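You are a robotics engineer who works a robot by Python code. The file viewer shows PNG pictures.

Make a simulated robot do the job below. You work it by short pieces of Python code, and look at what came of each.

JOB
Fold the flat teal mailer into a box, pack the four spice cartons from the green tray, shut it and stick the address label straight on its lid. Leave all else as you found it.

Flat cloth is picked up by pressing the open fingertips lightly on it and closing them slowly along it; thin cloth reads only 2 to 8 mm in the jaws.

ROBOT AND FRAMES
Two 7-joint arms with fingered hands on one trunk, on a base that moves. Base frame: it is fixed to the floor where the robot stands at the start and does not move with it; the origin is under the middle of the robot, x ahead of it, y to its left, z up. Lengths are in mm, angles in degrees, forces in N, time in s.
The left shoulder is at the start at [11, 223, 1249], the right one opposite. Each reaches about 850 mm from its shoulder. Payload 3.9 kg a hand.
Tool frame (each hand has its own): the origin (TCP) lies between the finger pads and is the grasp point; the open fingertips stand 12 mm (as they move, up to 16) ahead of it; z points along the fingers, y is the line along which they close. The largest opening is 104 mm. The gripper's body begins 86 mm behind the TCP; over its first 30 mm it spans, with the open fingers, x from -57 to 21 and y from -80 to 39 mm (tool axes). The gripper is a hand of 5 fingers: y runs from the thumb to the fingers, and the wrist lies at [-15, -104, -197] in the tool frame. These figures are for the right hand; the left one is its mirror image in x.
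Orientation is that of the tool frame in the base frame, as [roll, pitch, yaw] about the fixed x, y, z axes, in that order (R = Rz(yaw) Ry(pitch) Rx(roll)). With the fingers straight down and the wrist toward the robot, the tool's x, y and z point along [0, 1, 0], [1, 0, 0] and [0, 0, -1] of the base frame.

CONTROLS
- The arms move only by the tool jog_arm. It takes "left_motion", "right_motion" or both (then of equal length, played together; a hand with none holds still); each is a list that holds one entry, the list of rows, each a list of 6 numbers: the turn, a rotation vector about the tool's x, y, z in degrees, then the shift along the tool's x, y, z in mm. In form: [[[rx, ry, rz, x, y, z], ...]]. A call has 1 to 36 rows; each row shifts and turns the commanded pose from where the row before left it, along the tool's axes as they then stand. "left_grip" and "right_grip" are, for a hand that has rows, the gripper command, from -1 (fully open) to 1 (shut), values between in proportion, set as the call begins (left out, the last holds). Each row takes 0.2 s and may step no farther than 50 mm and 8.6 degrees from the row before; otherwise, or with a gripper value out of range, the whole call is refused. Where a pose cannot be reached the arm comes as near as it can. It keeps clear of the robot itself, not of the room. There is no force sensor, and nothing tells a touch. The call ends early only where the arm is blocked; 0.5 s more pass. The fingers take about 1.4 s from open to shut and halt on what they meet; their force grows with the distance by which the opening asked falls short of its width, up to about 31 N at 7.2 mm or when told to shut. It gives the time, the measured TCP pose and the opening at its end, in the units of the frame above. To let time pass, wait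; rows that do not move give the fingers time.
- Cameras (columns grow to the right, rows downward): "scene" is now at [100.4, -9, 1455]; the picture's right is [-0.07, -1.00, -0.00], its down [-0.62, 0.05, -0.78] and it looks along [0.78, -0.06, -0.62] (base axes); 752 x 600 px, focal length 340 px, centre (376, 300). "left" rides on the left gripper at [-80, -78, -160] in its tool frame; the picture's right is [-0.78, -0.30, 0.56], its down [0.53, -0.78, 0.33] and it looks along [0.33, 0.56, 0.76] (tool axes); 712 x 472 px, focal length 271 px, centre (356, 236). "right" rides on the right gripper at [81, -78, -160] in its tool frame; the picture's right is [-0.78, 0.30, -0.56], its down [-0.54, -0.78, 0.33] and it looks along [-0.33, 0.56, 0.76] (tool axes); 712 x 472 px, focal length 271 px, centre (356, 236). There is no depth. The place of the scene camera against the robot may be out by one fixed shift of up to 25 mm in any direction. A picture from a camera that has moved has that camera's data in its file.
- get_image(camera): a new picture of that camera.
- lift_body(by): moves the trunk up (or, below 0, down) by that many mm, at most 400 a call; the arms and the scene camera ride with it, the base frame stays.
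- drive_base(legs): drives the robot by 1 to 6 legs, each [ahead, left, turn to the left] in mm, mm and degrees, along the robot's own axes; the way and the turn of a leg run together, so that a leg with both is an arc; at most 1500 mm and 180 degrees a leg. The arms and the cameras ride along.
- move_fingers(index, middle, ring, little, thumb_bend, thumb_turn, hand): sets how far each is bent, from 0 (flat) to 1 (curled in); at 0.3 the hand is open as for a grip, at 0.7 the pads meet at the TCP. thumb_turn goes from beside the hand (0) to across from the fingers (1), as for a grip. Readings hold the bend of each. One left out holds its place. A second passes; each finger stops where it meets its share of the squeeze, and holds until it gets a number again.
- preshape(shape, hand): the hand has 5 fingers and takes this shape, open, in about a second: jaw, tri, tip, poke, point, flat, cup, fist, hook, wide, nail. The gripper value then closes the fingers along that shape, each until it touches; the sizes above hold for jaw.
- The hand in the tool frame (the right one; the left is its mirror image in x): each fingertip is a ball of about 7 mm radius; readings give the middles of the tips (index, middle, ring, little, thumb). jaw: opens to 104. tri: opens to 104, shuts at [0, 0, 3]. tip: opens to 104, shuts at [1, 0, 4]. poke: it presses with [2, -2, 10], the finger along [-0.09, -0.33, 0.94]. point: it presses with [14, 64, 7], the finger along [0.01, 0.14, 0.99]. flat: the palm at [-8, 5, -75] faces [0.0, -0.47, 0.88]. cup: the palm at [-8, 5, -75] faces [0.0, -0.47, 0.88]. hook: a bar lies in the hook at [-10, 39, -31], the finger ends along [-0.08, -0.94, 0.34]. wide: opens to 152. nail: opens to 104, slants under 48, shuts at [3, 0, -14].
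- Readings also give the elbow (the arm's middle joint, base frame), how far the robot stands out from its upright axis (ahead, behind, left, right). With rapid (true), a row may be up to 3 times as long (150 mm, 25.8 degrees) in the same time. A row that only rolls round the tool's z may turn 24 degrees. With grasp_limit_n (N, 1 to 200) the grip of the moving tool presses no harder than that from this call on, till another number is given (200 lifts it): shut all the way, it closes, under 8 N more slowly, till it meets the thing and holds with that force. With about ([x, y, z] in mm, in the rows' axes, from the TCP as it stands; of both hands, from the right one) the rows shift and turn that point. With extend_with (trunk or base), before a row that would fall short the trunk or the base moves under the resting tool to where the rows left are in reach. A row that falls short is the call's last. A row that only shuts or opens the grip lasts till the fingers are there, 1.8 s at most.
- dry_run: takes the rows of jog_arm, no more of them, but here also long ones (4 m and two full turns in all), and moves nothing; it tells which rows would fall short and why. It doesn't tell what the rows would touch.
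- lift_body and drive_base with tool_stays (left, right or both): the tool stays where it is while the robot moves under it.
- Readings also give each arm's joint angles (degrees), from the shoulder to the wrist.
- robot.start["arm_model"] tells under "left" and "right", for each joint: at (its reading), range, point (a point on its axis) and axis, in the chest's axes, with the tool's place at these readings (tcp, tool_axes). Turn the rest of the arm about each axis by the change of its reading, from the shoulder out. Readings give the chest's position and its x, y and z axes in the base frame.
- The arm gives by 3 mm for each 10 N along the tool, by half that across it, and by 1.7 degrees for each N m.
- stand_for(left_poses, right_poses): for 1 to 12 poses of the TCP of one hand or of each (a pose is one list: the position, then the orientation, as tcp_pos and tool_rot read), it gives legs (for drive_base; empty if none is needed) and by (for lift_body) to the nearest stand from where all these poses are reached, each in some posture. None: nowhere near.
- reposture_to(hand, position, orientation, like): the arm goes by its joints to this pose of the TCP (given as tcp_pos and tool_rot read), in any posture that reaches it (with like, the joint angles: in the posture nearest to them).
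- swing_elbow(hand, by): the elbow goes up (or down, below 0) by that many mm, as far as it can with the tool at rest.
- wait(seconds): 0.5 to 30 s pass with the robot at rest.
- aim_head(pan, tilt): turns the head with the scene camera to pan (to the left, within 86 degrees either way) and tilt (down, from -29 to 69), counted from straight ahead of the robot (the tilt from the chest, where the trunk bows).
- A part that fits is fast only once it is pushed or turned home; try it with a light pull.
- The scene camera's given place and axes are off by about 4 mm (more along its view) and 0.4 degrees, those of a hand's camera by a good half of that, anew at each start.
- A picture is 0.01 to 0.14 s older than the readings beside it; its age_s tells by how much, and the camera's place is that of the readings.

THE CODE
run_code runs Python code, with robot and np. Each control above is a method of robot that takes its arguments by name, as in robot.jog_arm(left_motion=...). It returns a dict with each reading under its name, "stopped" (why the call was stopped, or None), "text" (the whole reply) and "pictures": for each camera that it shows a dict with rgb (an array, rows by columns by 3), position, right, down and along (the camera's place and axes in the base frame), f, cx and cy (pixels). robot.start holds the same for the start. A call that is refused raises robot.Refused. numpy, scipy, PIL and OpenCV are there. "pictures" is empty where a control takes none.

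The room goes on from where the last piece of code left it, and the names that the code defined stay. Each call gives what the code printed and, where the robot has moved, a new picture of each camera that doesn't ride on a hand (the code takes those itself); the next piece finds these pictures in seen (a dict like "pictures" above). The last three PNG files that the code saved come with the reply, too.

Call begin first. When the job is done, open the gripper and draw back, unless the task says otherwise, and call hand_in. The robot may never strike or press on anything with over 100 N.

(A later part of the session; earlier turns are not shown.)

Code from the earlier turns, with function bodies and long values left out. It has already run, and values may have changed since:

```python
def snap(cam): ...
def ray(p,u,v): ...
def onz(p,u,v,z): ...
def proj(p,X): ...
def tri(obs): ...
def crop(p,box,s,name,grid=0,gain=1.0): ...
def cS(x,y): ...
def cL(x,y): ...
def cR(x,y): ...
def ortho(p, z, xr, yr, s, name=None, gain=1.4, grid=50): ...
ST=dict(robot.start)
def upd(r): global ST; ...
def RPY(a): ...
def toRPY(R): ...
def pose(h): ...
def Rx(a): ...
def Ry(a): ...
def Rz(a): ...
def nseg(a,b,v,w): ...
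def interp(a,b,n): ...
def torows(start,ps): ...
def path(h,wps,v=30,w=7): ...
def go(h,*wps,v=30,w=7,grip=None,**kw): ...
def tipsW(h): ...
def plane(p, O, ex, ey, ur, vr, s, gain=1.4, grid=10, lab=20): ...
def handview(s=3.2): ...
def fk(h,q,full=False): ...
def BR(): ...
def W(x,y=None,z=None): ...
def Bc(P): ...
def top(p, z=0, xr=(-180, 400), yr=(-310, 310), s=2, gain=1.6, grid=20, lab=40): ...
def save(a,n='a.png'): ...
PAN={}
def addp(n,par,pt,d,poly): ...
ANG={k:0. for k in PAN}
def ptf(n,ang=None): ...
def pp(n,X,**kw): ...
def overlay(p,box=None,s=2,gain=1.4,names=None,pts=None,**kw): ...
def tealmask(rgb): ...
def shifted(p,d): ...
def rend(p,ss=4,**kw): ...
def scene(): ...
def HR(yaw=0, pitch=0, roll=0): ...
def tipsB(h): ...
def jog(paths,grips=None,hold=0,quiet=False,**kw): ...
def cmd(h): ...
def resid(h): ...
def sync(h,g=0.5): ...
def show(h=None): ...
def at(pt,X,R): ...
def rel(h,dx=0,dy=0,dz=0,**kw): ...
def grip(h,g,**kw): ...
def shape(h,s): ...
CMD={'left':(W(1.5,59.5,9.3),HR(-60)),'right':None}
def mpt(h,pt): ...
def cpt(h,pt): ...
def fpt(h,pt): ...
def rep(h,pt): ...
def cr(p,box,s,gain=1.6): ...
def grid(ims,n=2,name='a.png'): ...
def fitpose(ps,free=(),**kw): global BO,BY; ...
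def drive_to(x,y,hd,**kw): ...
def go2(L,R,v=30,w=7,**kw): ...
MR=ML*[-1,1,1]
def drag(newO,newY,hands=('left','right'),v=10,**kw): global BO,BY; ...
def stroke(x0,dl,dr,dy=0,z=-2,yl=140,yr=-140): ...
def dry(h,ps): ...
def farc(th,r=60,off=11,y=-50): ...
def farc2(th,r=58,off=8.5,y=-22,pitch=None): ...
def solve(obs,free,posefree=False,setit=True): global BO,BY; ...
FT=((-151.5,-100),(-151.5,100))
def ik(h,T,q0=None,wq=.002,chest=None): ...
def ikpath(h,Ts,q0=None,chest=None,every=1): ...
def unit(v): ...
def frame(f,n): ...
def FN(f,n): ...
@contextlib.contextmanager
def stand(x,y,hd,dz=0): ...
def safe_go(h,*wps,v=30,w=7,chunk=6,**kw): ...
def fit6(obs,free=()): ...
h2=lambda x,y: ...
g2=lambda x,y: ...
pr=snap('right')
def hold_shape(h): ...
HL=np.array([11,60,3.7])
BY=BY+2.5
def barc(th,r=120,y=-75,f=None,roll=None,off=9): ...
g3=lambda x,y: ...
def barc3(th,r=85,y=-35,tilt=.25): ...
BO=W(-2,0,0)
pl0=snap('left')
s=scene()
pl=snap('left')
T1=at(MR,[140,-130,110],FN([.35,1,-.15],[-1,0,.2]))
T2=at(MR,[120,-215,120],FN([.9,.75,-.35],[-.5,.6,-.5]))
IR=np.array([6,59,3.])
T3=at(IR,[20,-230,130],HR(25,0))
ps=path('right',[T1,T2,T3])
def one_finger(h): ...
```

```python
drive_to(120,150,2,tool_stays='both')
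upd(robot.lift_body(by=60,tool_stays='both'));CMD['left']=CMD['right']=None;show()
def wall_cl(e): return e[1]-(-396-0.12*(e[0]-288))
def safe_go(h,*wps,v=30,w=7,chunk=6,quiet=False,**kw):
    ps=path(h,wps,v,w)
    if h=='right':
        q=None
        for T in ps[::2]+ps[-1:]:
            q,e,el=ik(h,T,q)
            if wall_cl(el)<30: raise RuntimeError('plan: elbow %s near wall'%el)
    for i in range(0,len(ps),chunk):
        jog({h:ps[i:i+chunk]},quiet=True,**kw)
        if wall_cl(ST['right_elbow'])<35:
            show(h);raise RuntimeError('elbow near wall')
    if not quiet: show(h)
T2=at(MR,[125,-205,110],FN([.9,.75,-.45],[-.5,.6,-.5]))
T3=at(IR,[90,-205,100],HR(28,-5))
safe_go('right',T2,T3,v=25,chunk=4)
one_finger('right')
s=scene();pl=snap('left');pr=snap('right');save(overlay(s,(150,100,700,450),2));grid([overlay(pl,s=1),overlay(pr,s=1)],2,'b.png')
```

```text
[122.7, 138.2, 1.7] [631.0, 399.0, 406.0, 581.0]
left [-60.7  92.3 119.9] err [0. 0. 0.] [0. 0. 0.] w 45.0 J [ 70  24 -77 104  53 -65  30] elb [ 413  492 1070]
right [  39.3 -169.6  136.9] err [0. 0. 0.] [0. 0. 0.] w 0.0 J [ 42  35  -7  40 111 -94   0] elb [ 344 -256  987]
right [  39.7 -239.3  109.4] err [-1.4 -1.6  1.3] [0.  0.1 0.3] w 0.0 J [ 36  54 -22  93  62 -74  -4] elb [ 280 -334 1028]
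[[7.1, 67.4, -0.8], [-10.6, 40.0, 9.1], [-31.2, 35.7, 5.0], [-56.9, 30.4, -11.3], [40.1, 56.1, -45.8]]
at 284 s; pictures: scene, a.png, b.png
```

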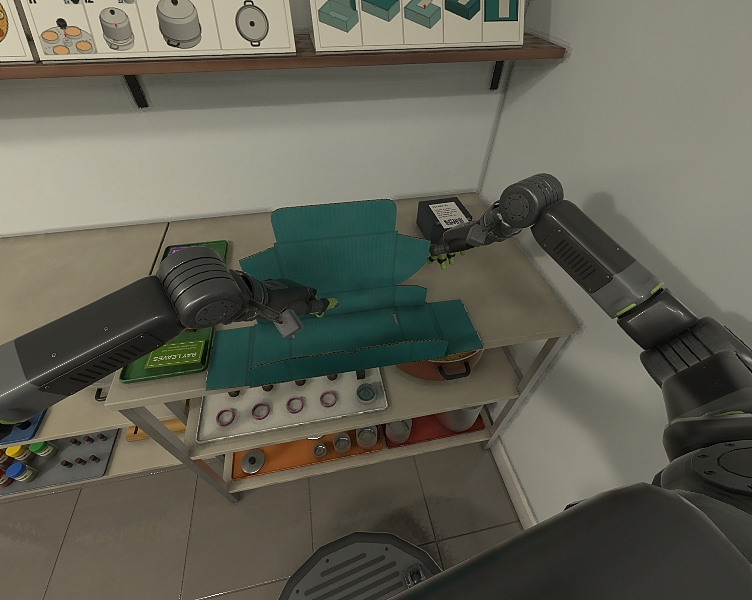

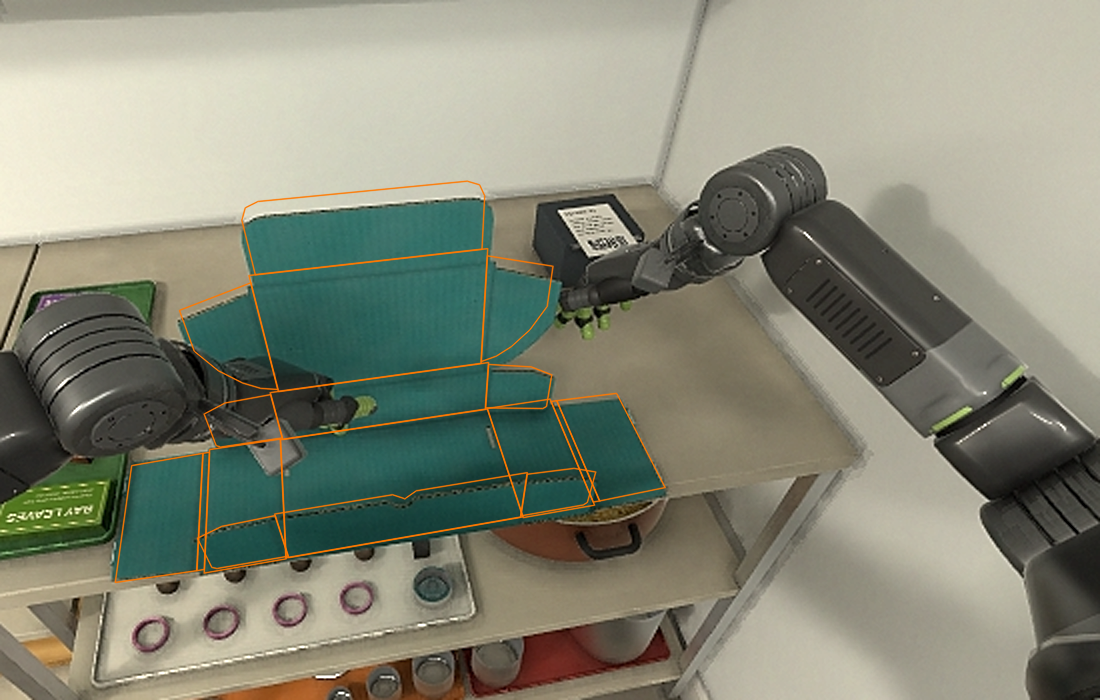

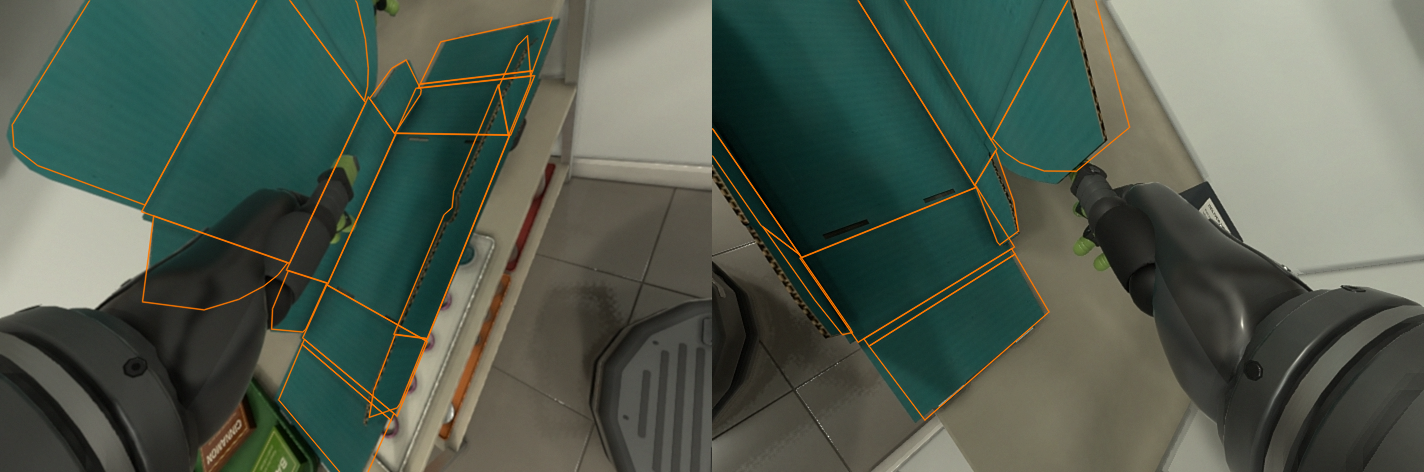

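```python
IR=np.array([1.5,58,4.]);IL=IR*[-1,1,1]
safe_go('right',at(IR,[30,-225,110],HR(35,-5)),v=25)
shape('right','tip');grip('right',-1)
go('left',at(HL,[-10,60,140],HR(-60,0)))
shape('left','jaw');grip('left',-1)
s=scene();pl=snap('left');pr=snap('right')
ANG.update(T=8,F=88)
fitpose([s],free=('T',))
save(overlay(s,(150,150,550,420),3));grid([overlay(pl,s=2,names=['floor','F','B','Fer','Ber','Sr','Ir']),overlay(pr,s=2,names=['floor','F','B','Fer','Ber','Sr','Ir'])],1,'b.png')
```

```text
Traceback (most recent call last):
  File "code68", line 3, in <module>
    safe_go('right',at(IR,[30,-225,110],HR(35,-5)),v=25)
    ~~~~~~~^^^^^^^^^^^^^^^^^^^^^^^^^^^^^^^^^^^^^^^^^^^^^
  File "code67", line 11, in safe_go
    if wall_cl(el)<30: raise RuntimeError('plan: elbow %s near wall'%el)
                       ^^^^^^^^^^^^^^^^^^^^^^^^^^^^^^^^^^^^^^^^^^^^^^^^^
RuntimeError: plan: elbow [ 229.2 -368.5 1049.1] near wall
at 284 s; pictures: none, as the robot has not moved
```

```python
drive_to(130,195,-1,tool_stays='both')
upd(robot.swing_elbow(hand='right',by=-40));show('right')
safe_go('right',at(IR,[30,-220,110],HR(35,-5)),v=25)
shape('right','tip');grip('right',-1)
go('left',at(HL,[-10,60,140],HR(-60,0)))
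shape('left','jaw');grip('left',-1)
s=scene();pl=snap('left');pr=snap('right')
ANG.update(T=8,F=88)
fitpose([s],free=('T',))
NB=['floor','F','B','Fer','Ber','Fel','Bel','Sr','Ir','Sl','Il']
save(overlay(s,(200,150,600,420),3));grid([overlay(pl,s=2,names=NB),overlay(pr,s=2,names=NB)],1,'b.png')
```

```text
[127.6, 200.3, -0.6] [582.0, 369.0, 365.0, 559.0]
right [  40.4 -239.   110.6] err [0. 0. 0.] [0. 0. 0.] w 45.0 J [ 34  46  -9  86  58 -82 -18] elb [ 279 -260  997]
right [ -17.9 -255.2  118. ] err [-1.7 -1.  -1. ] [-0.  -0.1  0.1] w 45.0 J [ 23  52   0  96  67 -84 -22] elb [ 227 -280 1001]
right [ -17.6 -255.1  117.9] err [-1.5 -0.9 -1.1] [-0.   0.   0.1] w 102.0 J [ 23  52   0  95  67 -84 -22] elb [ 230 -281  997]
left [-50.5 106.6 145.6] err [-0.9  0.2  1.9] [-0.5 -0.3  0. ] w 45.0 J [ 73  21 -74  96  69 -62   6] elb [ 448  519 1083]
left [-50.6 106.6 145.3] err [-1.1  0.2  1.6] [-0.4 -0.3  0.1] w 102.2 J [ 73  21 -74  96  69 -62   6] elb [ 451  518 1085]
fit [575.1  27.6 785. ] -27.19 {'T': np.float64(7.7)} 1100
at 293 s; pictures: scene, a.png, b.png
```

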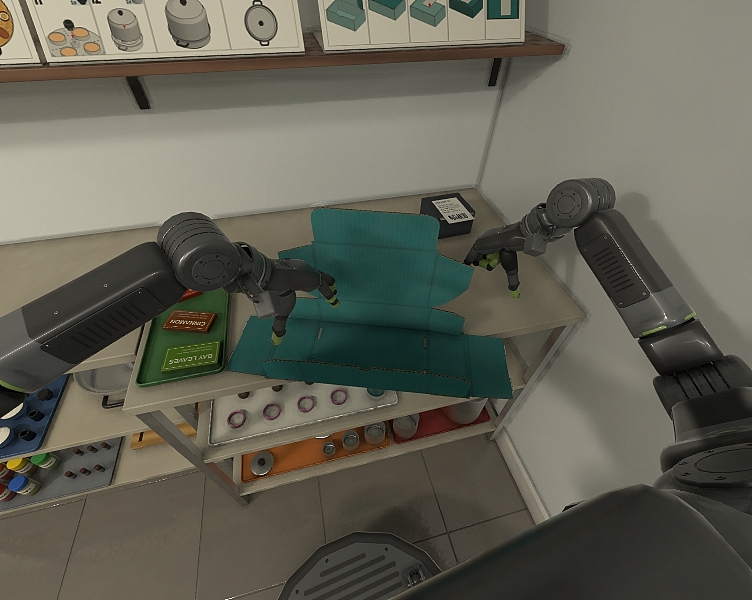

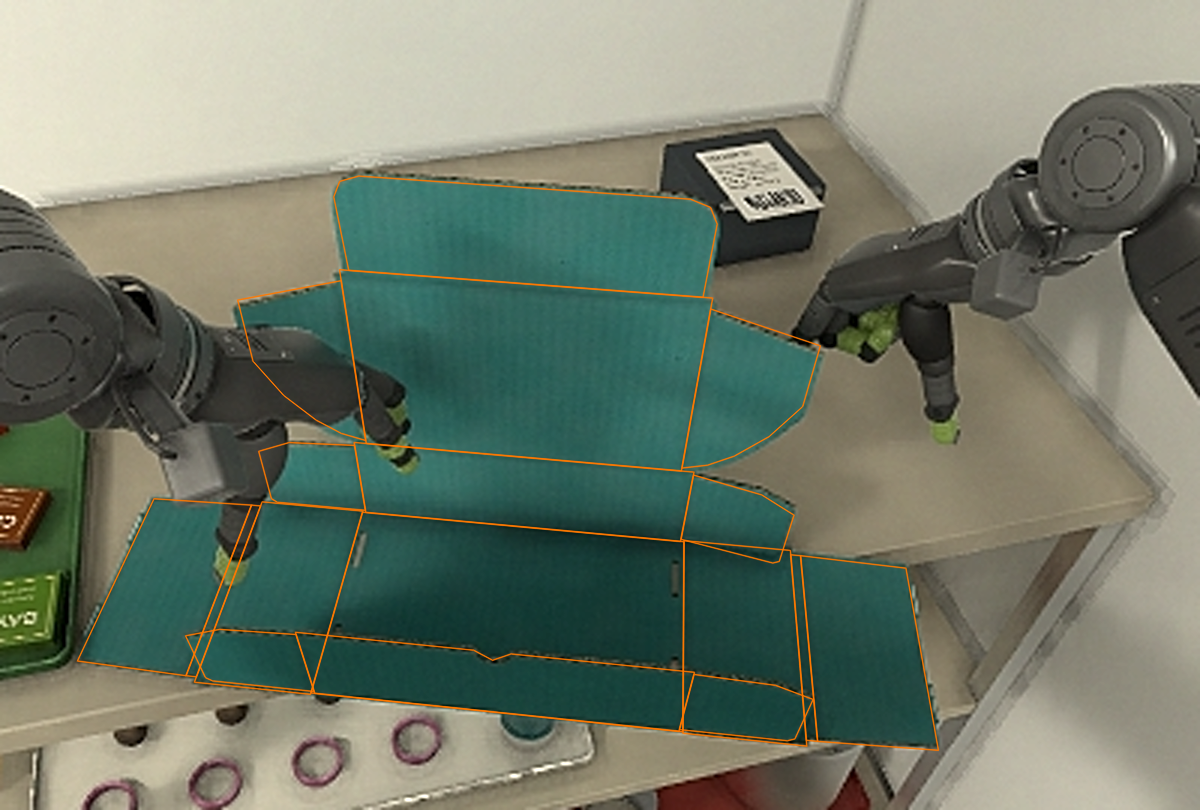

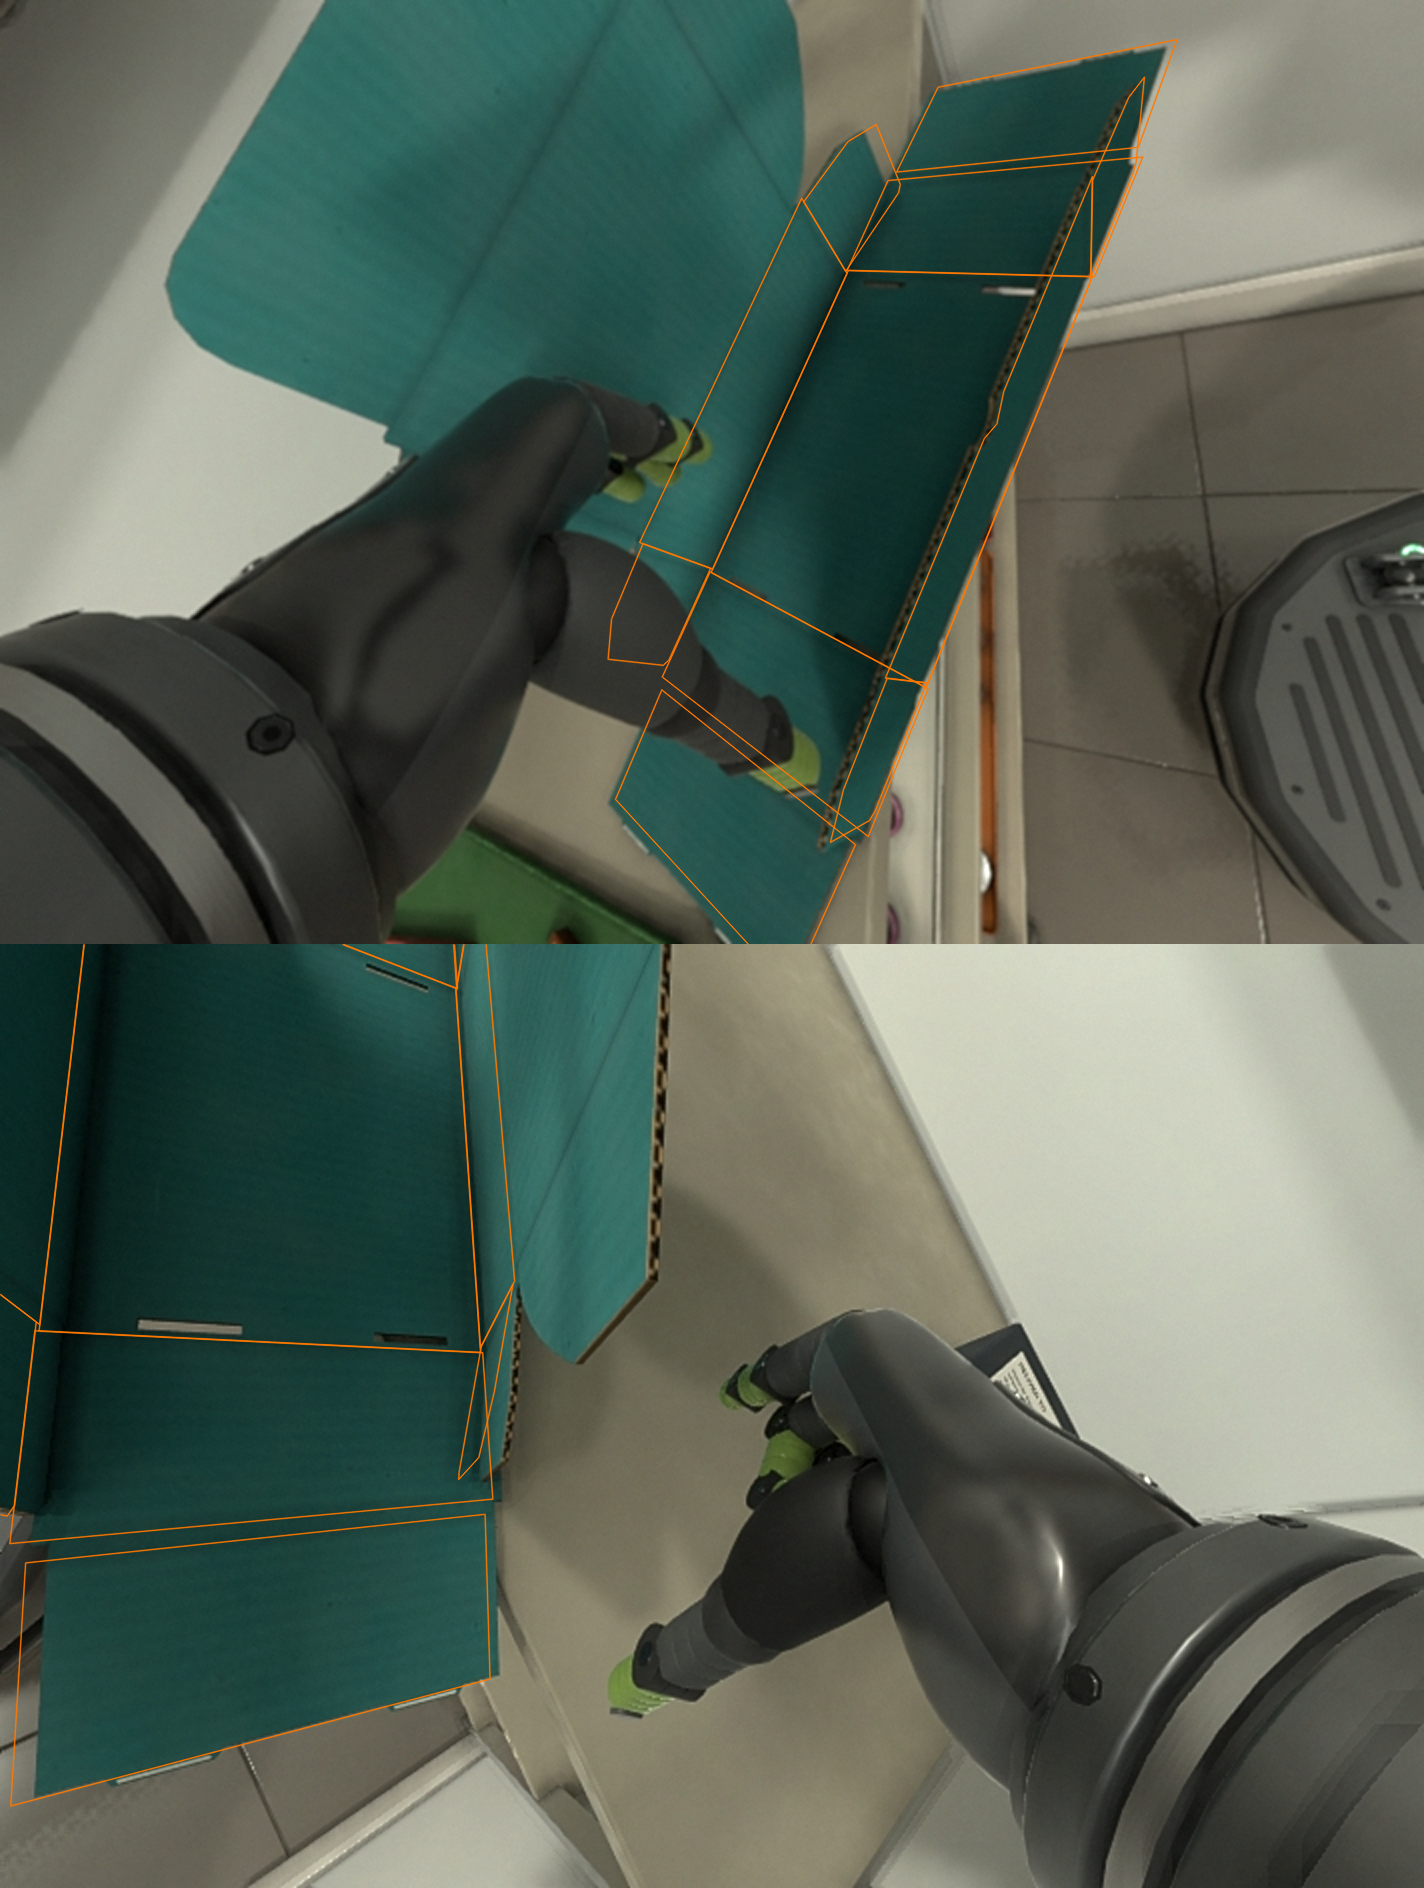

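```python
ANG.update(Ber=4,F=90)
go('left',(W(-60,50,165),HR(-25,0)))
shape('left','tri');grip('left',-0.1);print(ST['left_fingertips'])
go('left',(W(-74,28,125),HR(0,3)))
pl=snap('left');save(overlay(pl,s=2,names=NB,pts=[W(-76,28,75)]),'b.png')
```

```text
left [-62.3  48.9 166.9] err [-2.3 -1.1  1.9] [-0.3 -0.1  0.2] w 99.0 J [ 74  16 -77 107  54 -72  37] elb [ 457  485 1091]
left [-62.2  48.7 167. ] err [-2.2 -1.3  2. ] [-0.3 -0.1  0.2] w 54.6 J [ 74  16 -77 107  54 -72  37] elb [ 457  485 1091]
[[-8.7, 34.8, 3.6], [8.5, 34.7, 3.9], [25.3, -6.7, -56.9], [35.3, -8.1, -62.1], [0.1, -33.7, 2.9]]
left [-75.3  28.4 125.9] err [-1.3  0.4  0.9] [ 0.2 -0.2  0.4] w 56.6 J [ 67   9 -82 111  30 -88  68] elb [ 448  454 1046]
at 298 s; pictures: scene, b.png
```

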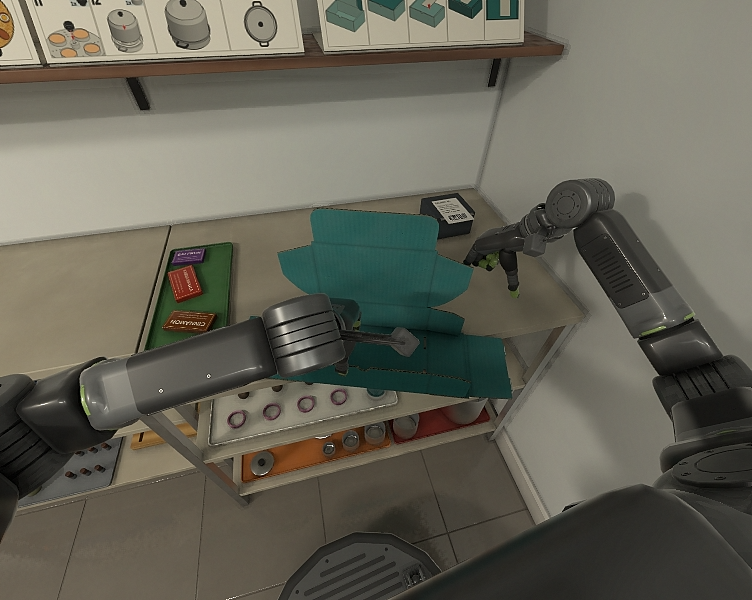

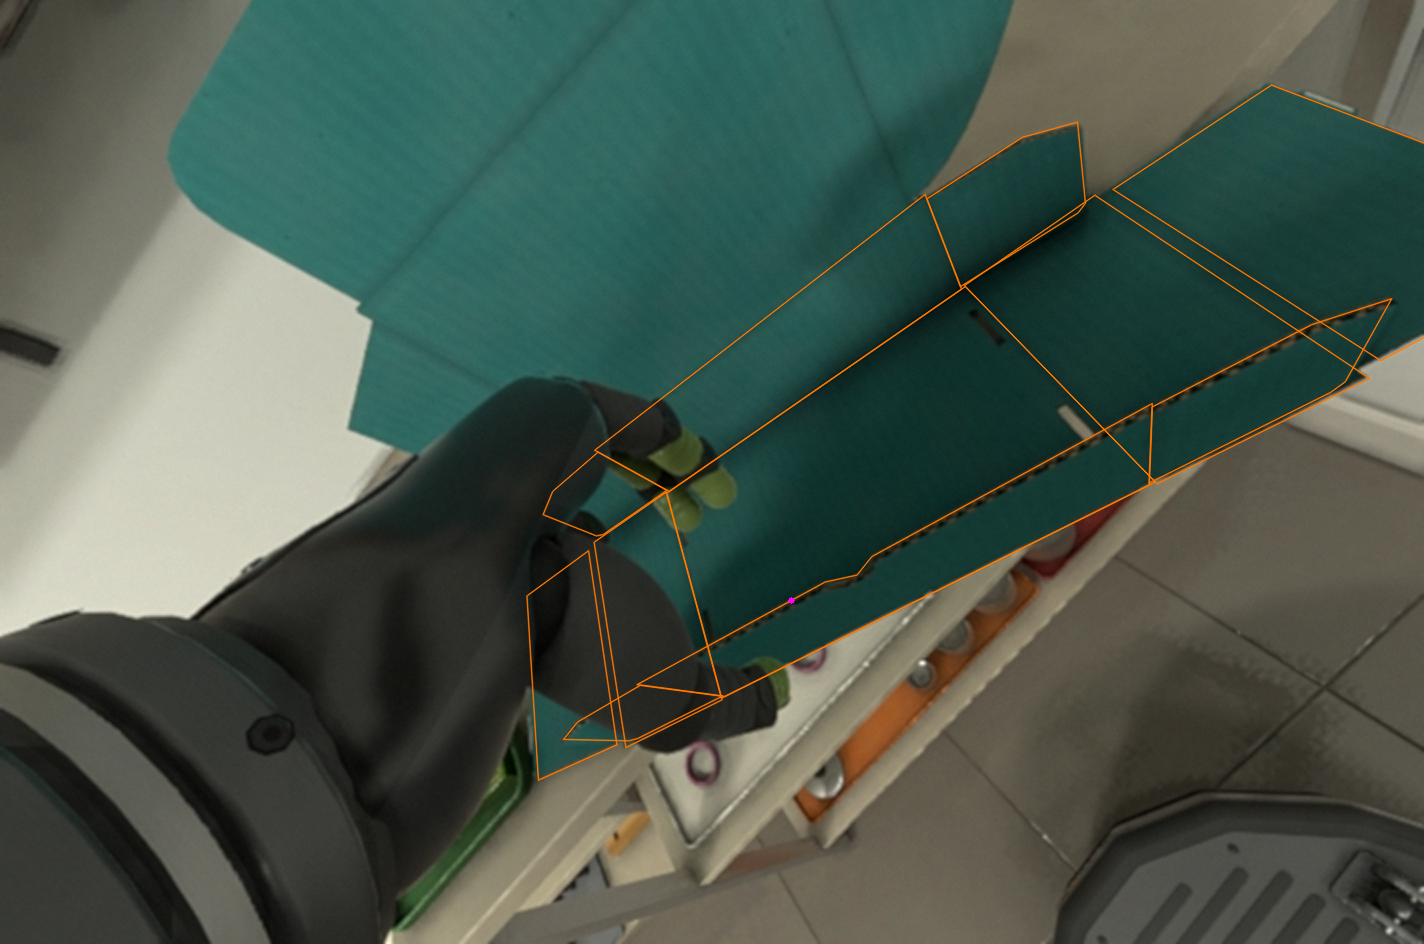

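```python
go('left',W(-74,30,58),v=15)
grip('left',1)
safe_go('right',cmd('right')[0]+[-40,-35,0],v=25)
s=scene();fitpose([s])
def carry(h,newO,newY,lift=1.5,v=15):
    global BO,BY
    P,R=cmd(h);dR=Rz(newY-BY);newO=np.array([newO[0],newO[1],BO[2]])
    Q=newO+dR@(P-BO)
    go(h,(P+[0,0,lift],R),(Q+[0,0,lift],dR@R),(Q,dR@R),v=v,w=4)
    BO=newO;BY=newY
carry('left',[642,-5],-7)
grip('left',0.2);rel('left',dz=60)
s=scene();fitpose([s]);save(overlay(s,(200,150,600,420),3))
```

```text
left [-75.   29.6  60.3] err [-1.  -0.4  2.3] [ 0.2 -0.1  0.2] w 56.6 J [ 62  10 -87 106  23 -80  69] elb [ 432  459 1017]
left [-75.   29.5  60.5] err [-1.  -0.5  2.5] [ 0.1 -0.3  0.1] w 0.1 J [ 62  10 -87 106  23 -80  69] elb [ 432  459 1017]
right [ 103.4 -272.3  116.9] err [-1.  -1.2 -2.1] [ 0.1 -0.3 -0.1] w 102.1 J [ 11  56  10  98  72 -83 -27] elb [ 186 -297 1008]
fit [573.7  27.5 785. ] -26.96 {} 1363
left [-4.9  6.3 59.6] err [-1.7 -0.2  1.6] [ 0.  -0.1 -0.3] w 0.1 J [ 64  -5 -87  84  22 -87  82] elb [ 438  369 1033]
left [-73.2  30.   60.5] err [-0.6 -1.1  2.5] [ 0.1 -0.1  0.2] w 41.8 J [ 64  -6 -87  84  22 -87  82] elb [ 440  368 1032]
left [-74.   30.4 118.6] err [-1.3 -0.7  0.6] [ 0.1 -0.1  0.2] w 41.8 J [ 72  -5 -85  88  30 -92  83] elb [ 452  370 1073]
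fit [639.4  -7.  785. ] -8.58 {} 3640
at 308 s; pictures: scene, a.png
```

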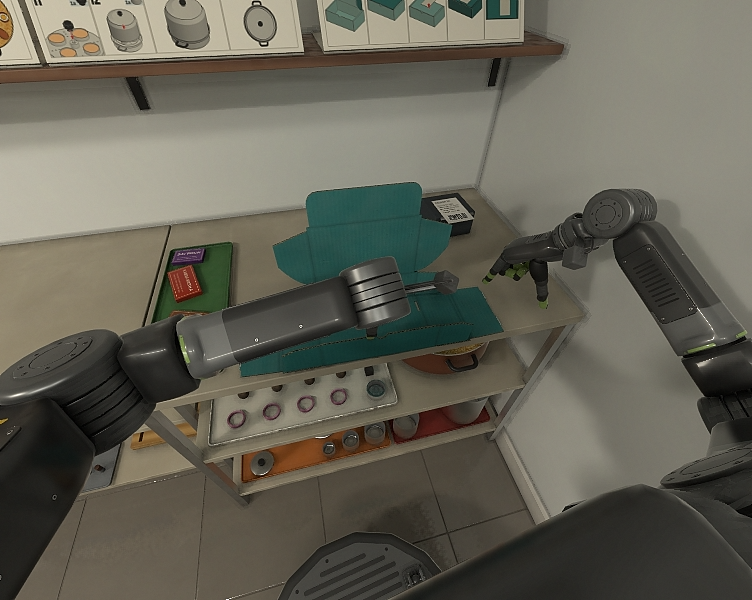

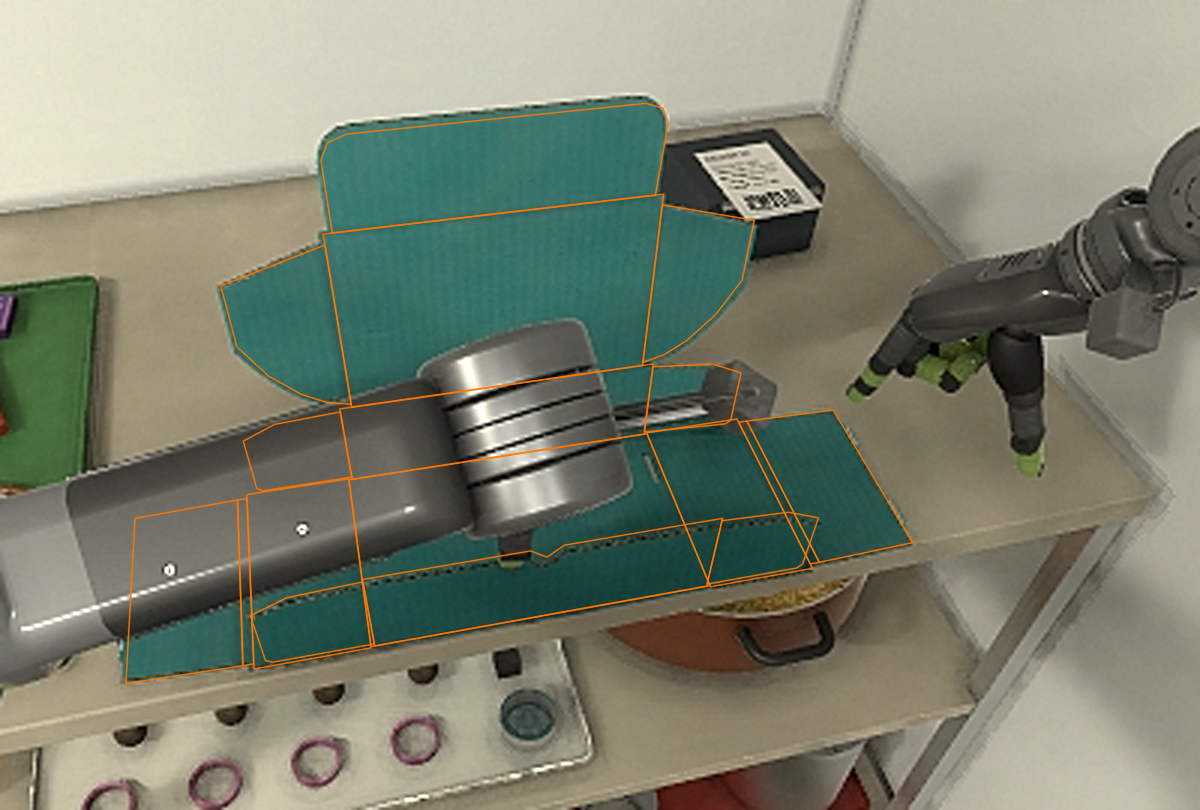

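```python
def hand_spheres(h,tips=None):
    sg=1 if h=='right' else -1
    tips=np.array(ST[h+'_fingertips'] if tips is None else tips,float)*[sg,1,1]
    out=[]
    def cap(n,a,b,ra,rb):
        k=max(2,int(np.linalg.norm(np.array(b)-a)/7)+1)
        for t in np.linspace(0,1,k): out.append((n,np.array(a)*(1-t)+np.array(b)*t,ra*(1-t)+rb*t))
    M=np.array([[9,30,-79],[-10,31,-80],[-28,28,-78],[-46,24,-76.]])
    for n,m,t,L1,L2 in zip(['index','middle','ring','little'],M,tips[:4],[50,53,50,42],[41,43,41,34]):
        if t[2]<-35 and t[1]<10:
            p=m+[0,0,L1];d=p+[0,-27,-1];cap(n,m,p,9,8);cap(n,p,d,8,7);cap(n,d,t,7,7)
        else:
            v=t-m;D=np.linalg.norm(v);u=v/D;o=unit(np.array([0,u[2],-u[1]]))
            a=np.clip((L1**2-L2**2+D*D)/(2*D),0,L1);hh=np.sqrt(max(L1**2-a*a,0));p=m+u*a+o*hh
            cap(n,m,p,9,8);cap(n,p,t,8,7)
        cap('palm',m,[m[0]*.6-6,-40,-125],11,24)
    b=np.array([4,-28,-92.]);t=tips[4];v=t-b;D=np.linalg.norm(v);u=v/D;o=unit([0,-u[2],u[1]])
    p=b+u*D*.47+o*np.sqrt(max(52**2-(D/2)**2,9))*.85
    cap('thumb',b,p,16,12);cap('thumb',p,t,11,9)
    cap('wrist',[-15,-55,-150],[-15,-104,-197],36,50);cap('cam',[81,-78,-160],[30,-100,-185],27,12)
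    return [o[0] for o in out],np.array([o[1] for o in out])*[sg,1,1],np.array([o[2] for o in out])
def poly_dist(Q,poly):
    a=poly[:,:2];b=np.roll(a,-1,0);q=Q[:,None,:2];e=b-a
    t=np.clip(((q-a)*e).sum(-1)/(e*e).sum(-1),0,1);d=np.linalg.norm(q-a-t[...,None]*e,axis=-1).min(1)
    c=((a[:,1]>q[...,1])!=(b[:,1]>q[...,1]))&(q[...,0]<a[:,0]+(q[...,1]-a[:,1])*e[:,0]/np.where(e[:,1]==0,1e-9,e[:,1]))
    d[c.sum(1)%2==1]=0
    return np.hypot(d,Q[:,2])
def clear(h,Ts,thr=8,tips=None,angs=None,other=True,skip=()):
    names,C,r=hand_spheres(h,tips);names=np.array(names);best={}
    o='left' if h=='right' else 'right'
    on,oC,orr=hand_spheres(o);oP,oR=cmd(o);oC=Bc(oC@oR.T+oP)
    for i,(P,R) in enumerate(Ts):
        X=Bc(C@R.T+P);ang=dict(ANG);ang.update(angs[i] if angs else {});D={}
        for n in PAN:
            if n in skip: continue
            Rr,t=ptf(n,ang);D[n]=poly_dist((X-t+[0,0,2])@Rr,PAN[n][3])-r-1
        D['table']=np.where((X@BR().T+BO)[:,0]>560+.117*(X@BR().T+BO)[:,1]-r,X[:,2]+3-r,999)
        if other: D['other']=(np.linalg.norm(X[:,None]-oC,axis=-1)-orr).min(1)-r
        for n,d in D.items():
            for nm in set(names[d<thr]):
                v=d[names==nm].min()
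                if v<best.get((nm,n),(99,))[0]: best[(nm,n)]=(v,i)
    print(h,len(Ts),'poses:',', '.join('%s-%s %.0f@%d'%(*k,*v) for k,v in sorted(best.items(),key=lambda kv:kv[1][1])) or 'clear')
def earpose(h,wall,e,yaw=45,r=50,z=48,pitch=-10):
    sy=-1 if h=='right' else 1;sx=1 if wall=='B' else -1;t=np.radians(e)
    X=[sx*(76-r*np.sin(t)+8.5*np.cos(t)),sy*(117+r*np.cos(t)+8.5*np.sin(t)),z]
    return at(IR if h=='right' else IL,X,HR(-sy*yaw,pitch))
ANG.update(F=87,T=5)
shape('left','jaw')
go('left',(W(-20,30,135),HR(-40,0)),grip=-1)
TL=(W(-8,15,4),HR(-75,0))
ps=path('left',[(W(-8,15,110),HR(-75,0)),TL]);clear('left',ps);ikpath('left',[TL])
es=list(range(-15,141,15))
for wl in 'FB':
    Ts=[earpose('right',wl,e) for e in es];clear('right',Ts,angs=[{wl+'er':max(e,0)} for e in es],other=False);ikpath('right',Ts,every=5)
```

```text
left [-21.1  30.1 137.1] err [-1.1  0.1  2.1] [ 0.1 -0.1 -0.1] w 97.3 J [ 80   1 -84  77  58 -60  32] elb [ 470  405 1111]
left 9 poses: thumb-floor -4@8, middle-floor -6@8, index-floor -5@8, ring-floor -2@8, thumb-table -2@8, middle-table -4@8, index-table -3@8, ring-table -0@8
0 [ 64 -12 -73  39  80 -53 -43] e0.0 elb [ 433  332 1037] wrist [-20 119 201]
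right 11 poses: index-Fer -5@2
0 [ -4  53  11 114  67 -82 -23] e0.0 elb [ 138 -287  983] wrist [-174 -263  274]
5 [ 13  50  -1 103  64 -84 -25] e0.0 elb [ 201 -275  975] wrist [-113 -249  274]
10 [ 18  44  -9 107  58 -86 -17] e0.0 elb [ 226 -252  958] wrist [-111 -187  274]
right 11 poses: palm-Wr -14@0, index-Wr -6@1, middle-Wr 2@2, index-Ber -2@9
0 [ 43  38 -13  66  56 -85 -41] e0.0 elb [ 327 -227  997] wrist [  21 -263  274]
5 [ 30  43  -8  86  59 -86 -32] e0.0 elb [ 272 -245  974] wrist [ -40 -249  274]
10 [ 31  38 -12  91  54 -87 -24] e0.0 elb [ 286 -223  960] wrist [ -42 -187  274]
at 311 s; pictures: scene
```

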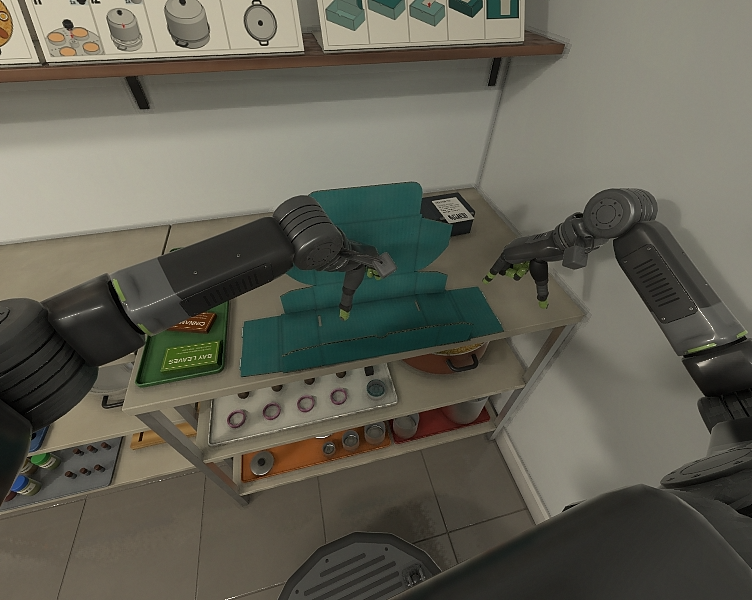

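```python
go('left',(W(-8,15,110),HR(-68,0)),W(-8,15,25))
go('left',W(-8,15,3.5),v=10)
P0=earpose('right','F',-18)
ps=path('right',[at(IR,[-60,-235,110],HR(40,-8)),(P0[0]+[0,0,55],P0[1]),P0]);clear('right',ps)
safe_go('right',at(IR,[-60,-235,110],HR(40,-8)),(P0[0]+[0,0,55],P0[1]),P0,v=25)
safe_go('right',*[earpose('right','F',e) for e in range(0,136,15)],v=15,chunk=36)
a=snap('left');b=snap('right')
safe_go('right',*[earpose('right','F',e) for e in range(120,59,-15)],v=20,chunk=36)
c=snap('left');d=snap('right')
grid([overlay(a,s=1,names=NB,Fer=135),overlay(b,s=1,names=NB,Fer=135),overlay(c,s=1,names=NB,Fer=90),overlay(d,s=1,names=NB,Fer=90)],2)
```

```text
left [-9.6 17.7 27.5] err [-1.6  2.7  2.5] [ 0.  0. -0.] w 97.3 J [ 71  -6 -86  51  84 -46 -24] elb [ 452  366 1064]
left [-8.5 16.8  9.4] err [-0.5  1.8  5.9] [-0.4 -0.4 -0. ] w 97.2 J [ 68  -7 -86  48  84 -44 -28] elb [ 443  358 1053]
right 7 poses: clear
right [-139.4 -205.4   60.3] err [-1.  -2.5 -1.7] [-0.3  0.1  0.1] w 102.1 J [ -5  53  11 115  67 -81 -23] elb [ 132 -284  988]
right [ -77.  -128.3   60.6] err [-3.5  0.3 -1.4] [-0.3  0.  -0.1] w 97.9 J [ 18  45  -9 108  58 -85 -16] elb [ 224 -253  963]
right [ -76.6 -190.2   60.2] err [-0.8  0.2 -1.8] [-0.4 -0.1  0.1] w 96.6 J [ 13  51  -2 104  64 -83 -24] elb [ 200 -276  979]
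at 327 s; pictures: scene, a.png
```

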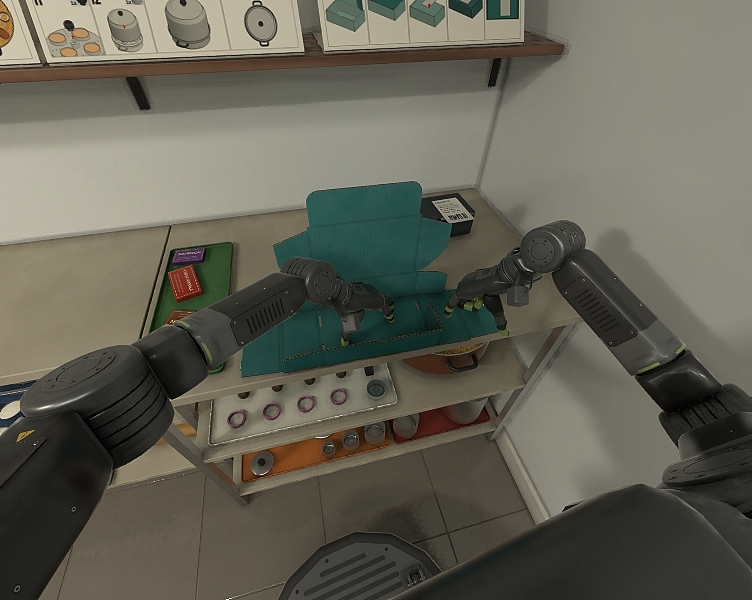

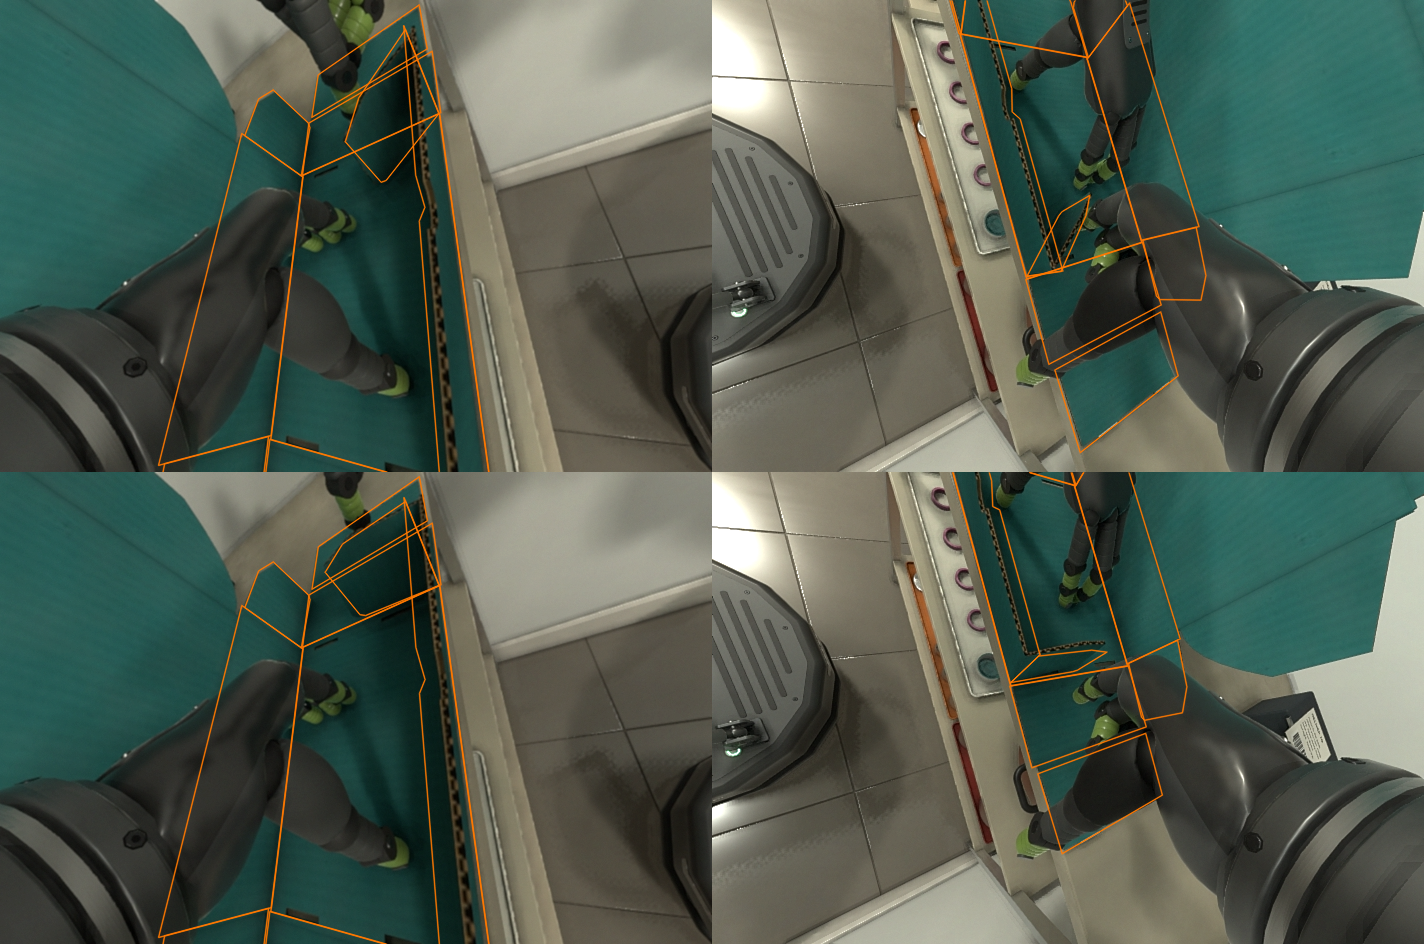

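```python
ANG['Fer']=93
save(overlay(d,(200,0,520,260),4,gain=1.8,names=[]),'a.png');save(overlay(c,(260,0,560,472),3,gain=1.8,names=[]),'b.png')
```

```text
at 327 s; pictures: a.png, b.png
```

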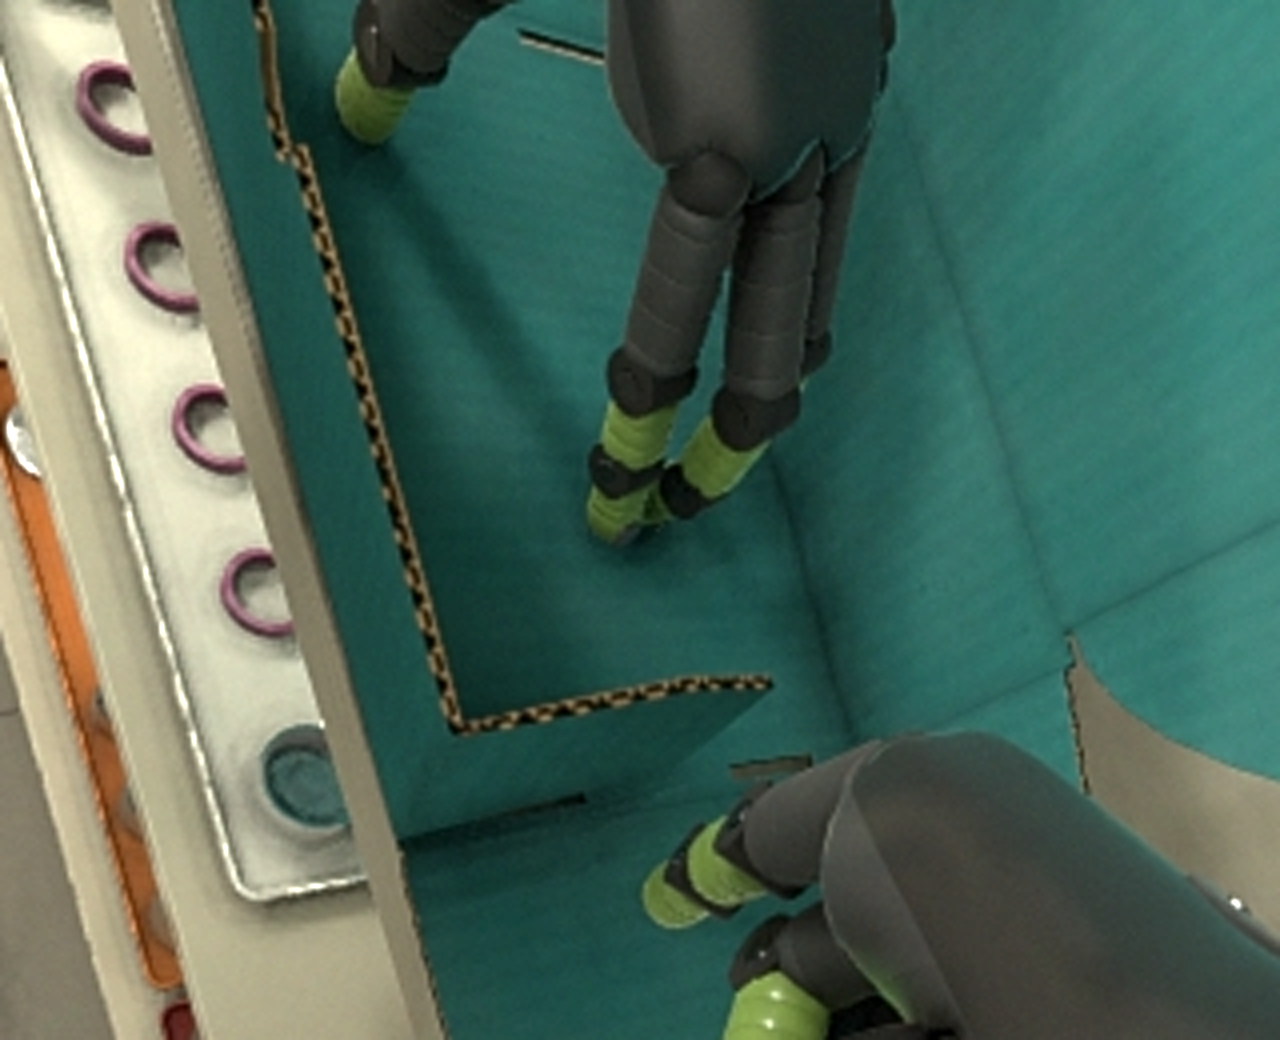

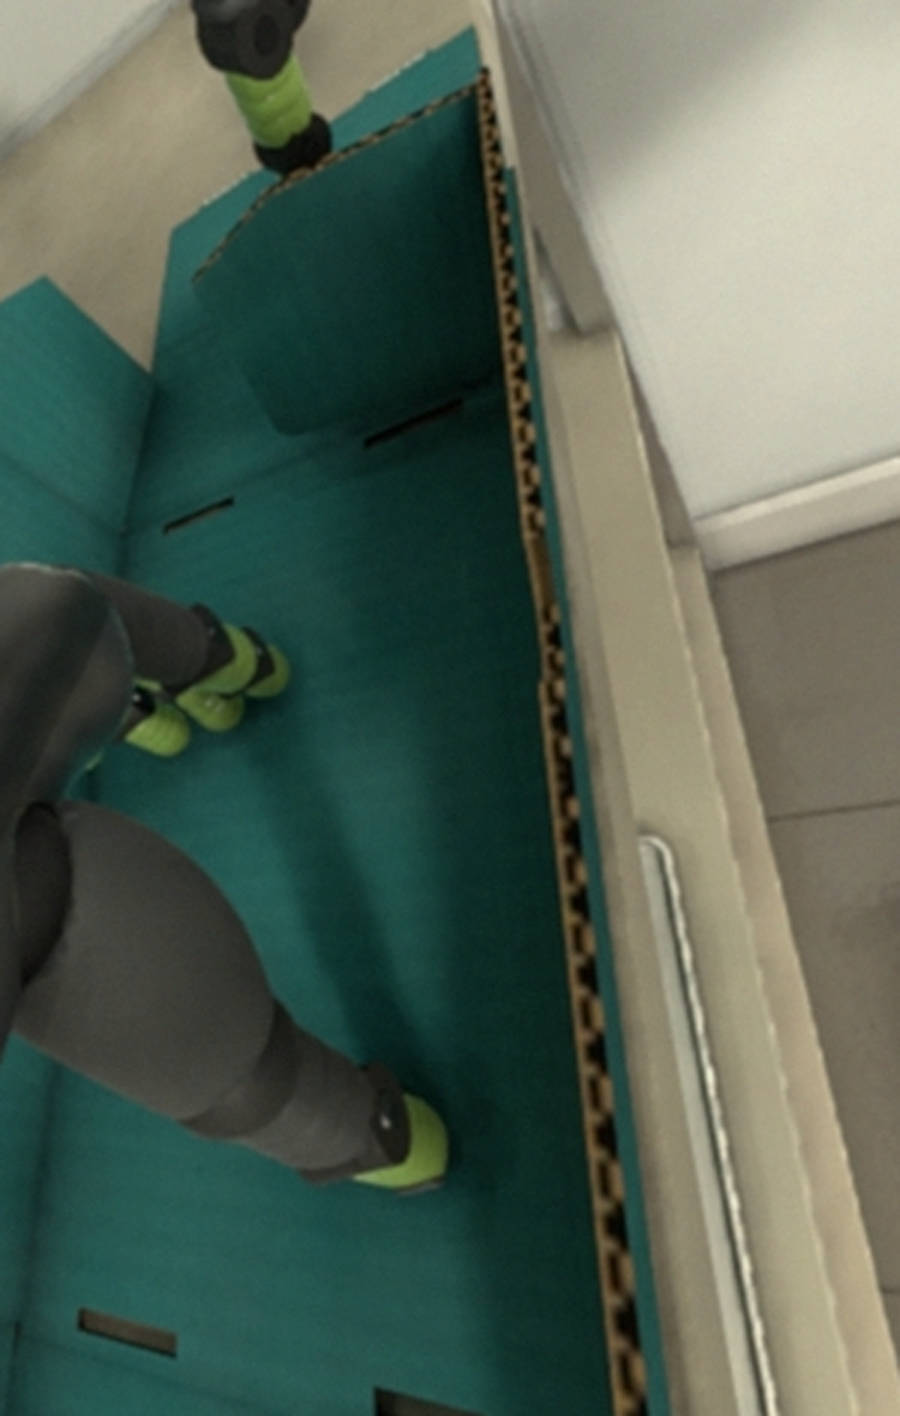

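```python
u=lambda x,y:(200+x/4,y/4);w_=lambda x,y:(260+x/3,y/3)
solve([(d,u(457,728),'F',(-151.5,-117)),(d,u(772,683),'Fer',(-134,-188)),(d,u(303,150),'F',(-151.5,-11)),(d,u(402,848),'floor',(-77,-119)),(d,u(771,767),'floor',(40.5,-113.5)),(d,u(1070,634),'lid',(153,-110)),
 (c,w_(484,75),'F',(-151.5,-117)),(c,w_(193,279),'Fer',(-134,-188)),(c,w_(198,515),'floor',(40.5,-113.5)),(c,w_(414,423),'floor',(-40.5,-113.5)),(c,w_(127,1333),'floor',(40.5,113.5)),(c,w_(610,1200),'F',*FT)],['F','Fer','B'],posefree=True)
```

```text
{'F': 78.4, 'Fer': 92.9, 'B': 90.7} [642.5  -5.1 785. ] -8.57 res [ 0.9 -0.6  0.3 -0.9 -1.3 -3.4 -0.8 -1.4  0.8 -1.3 -0.1 -1.2 -2.5 -3.9 -0.5 -0.9 -0.5 -0.3 -0.9 -0.8  0.7 -2.2 -0.1]
at 327 s; pictures: none, as the robot has not moved
```

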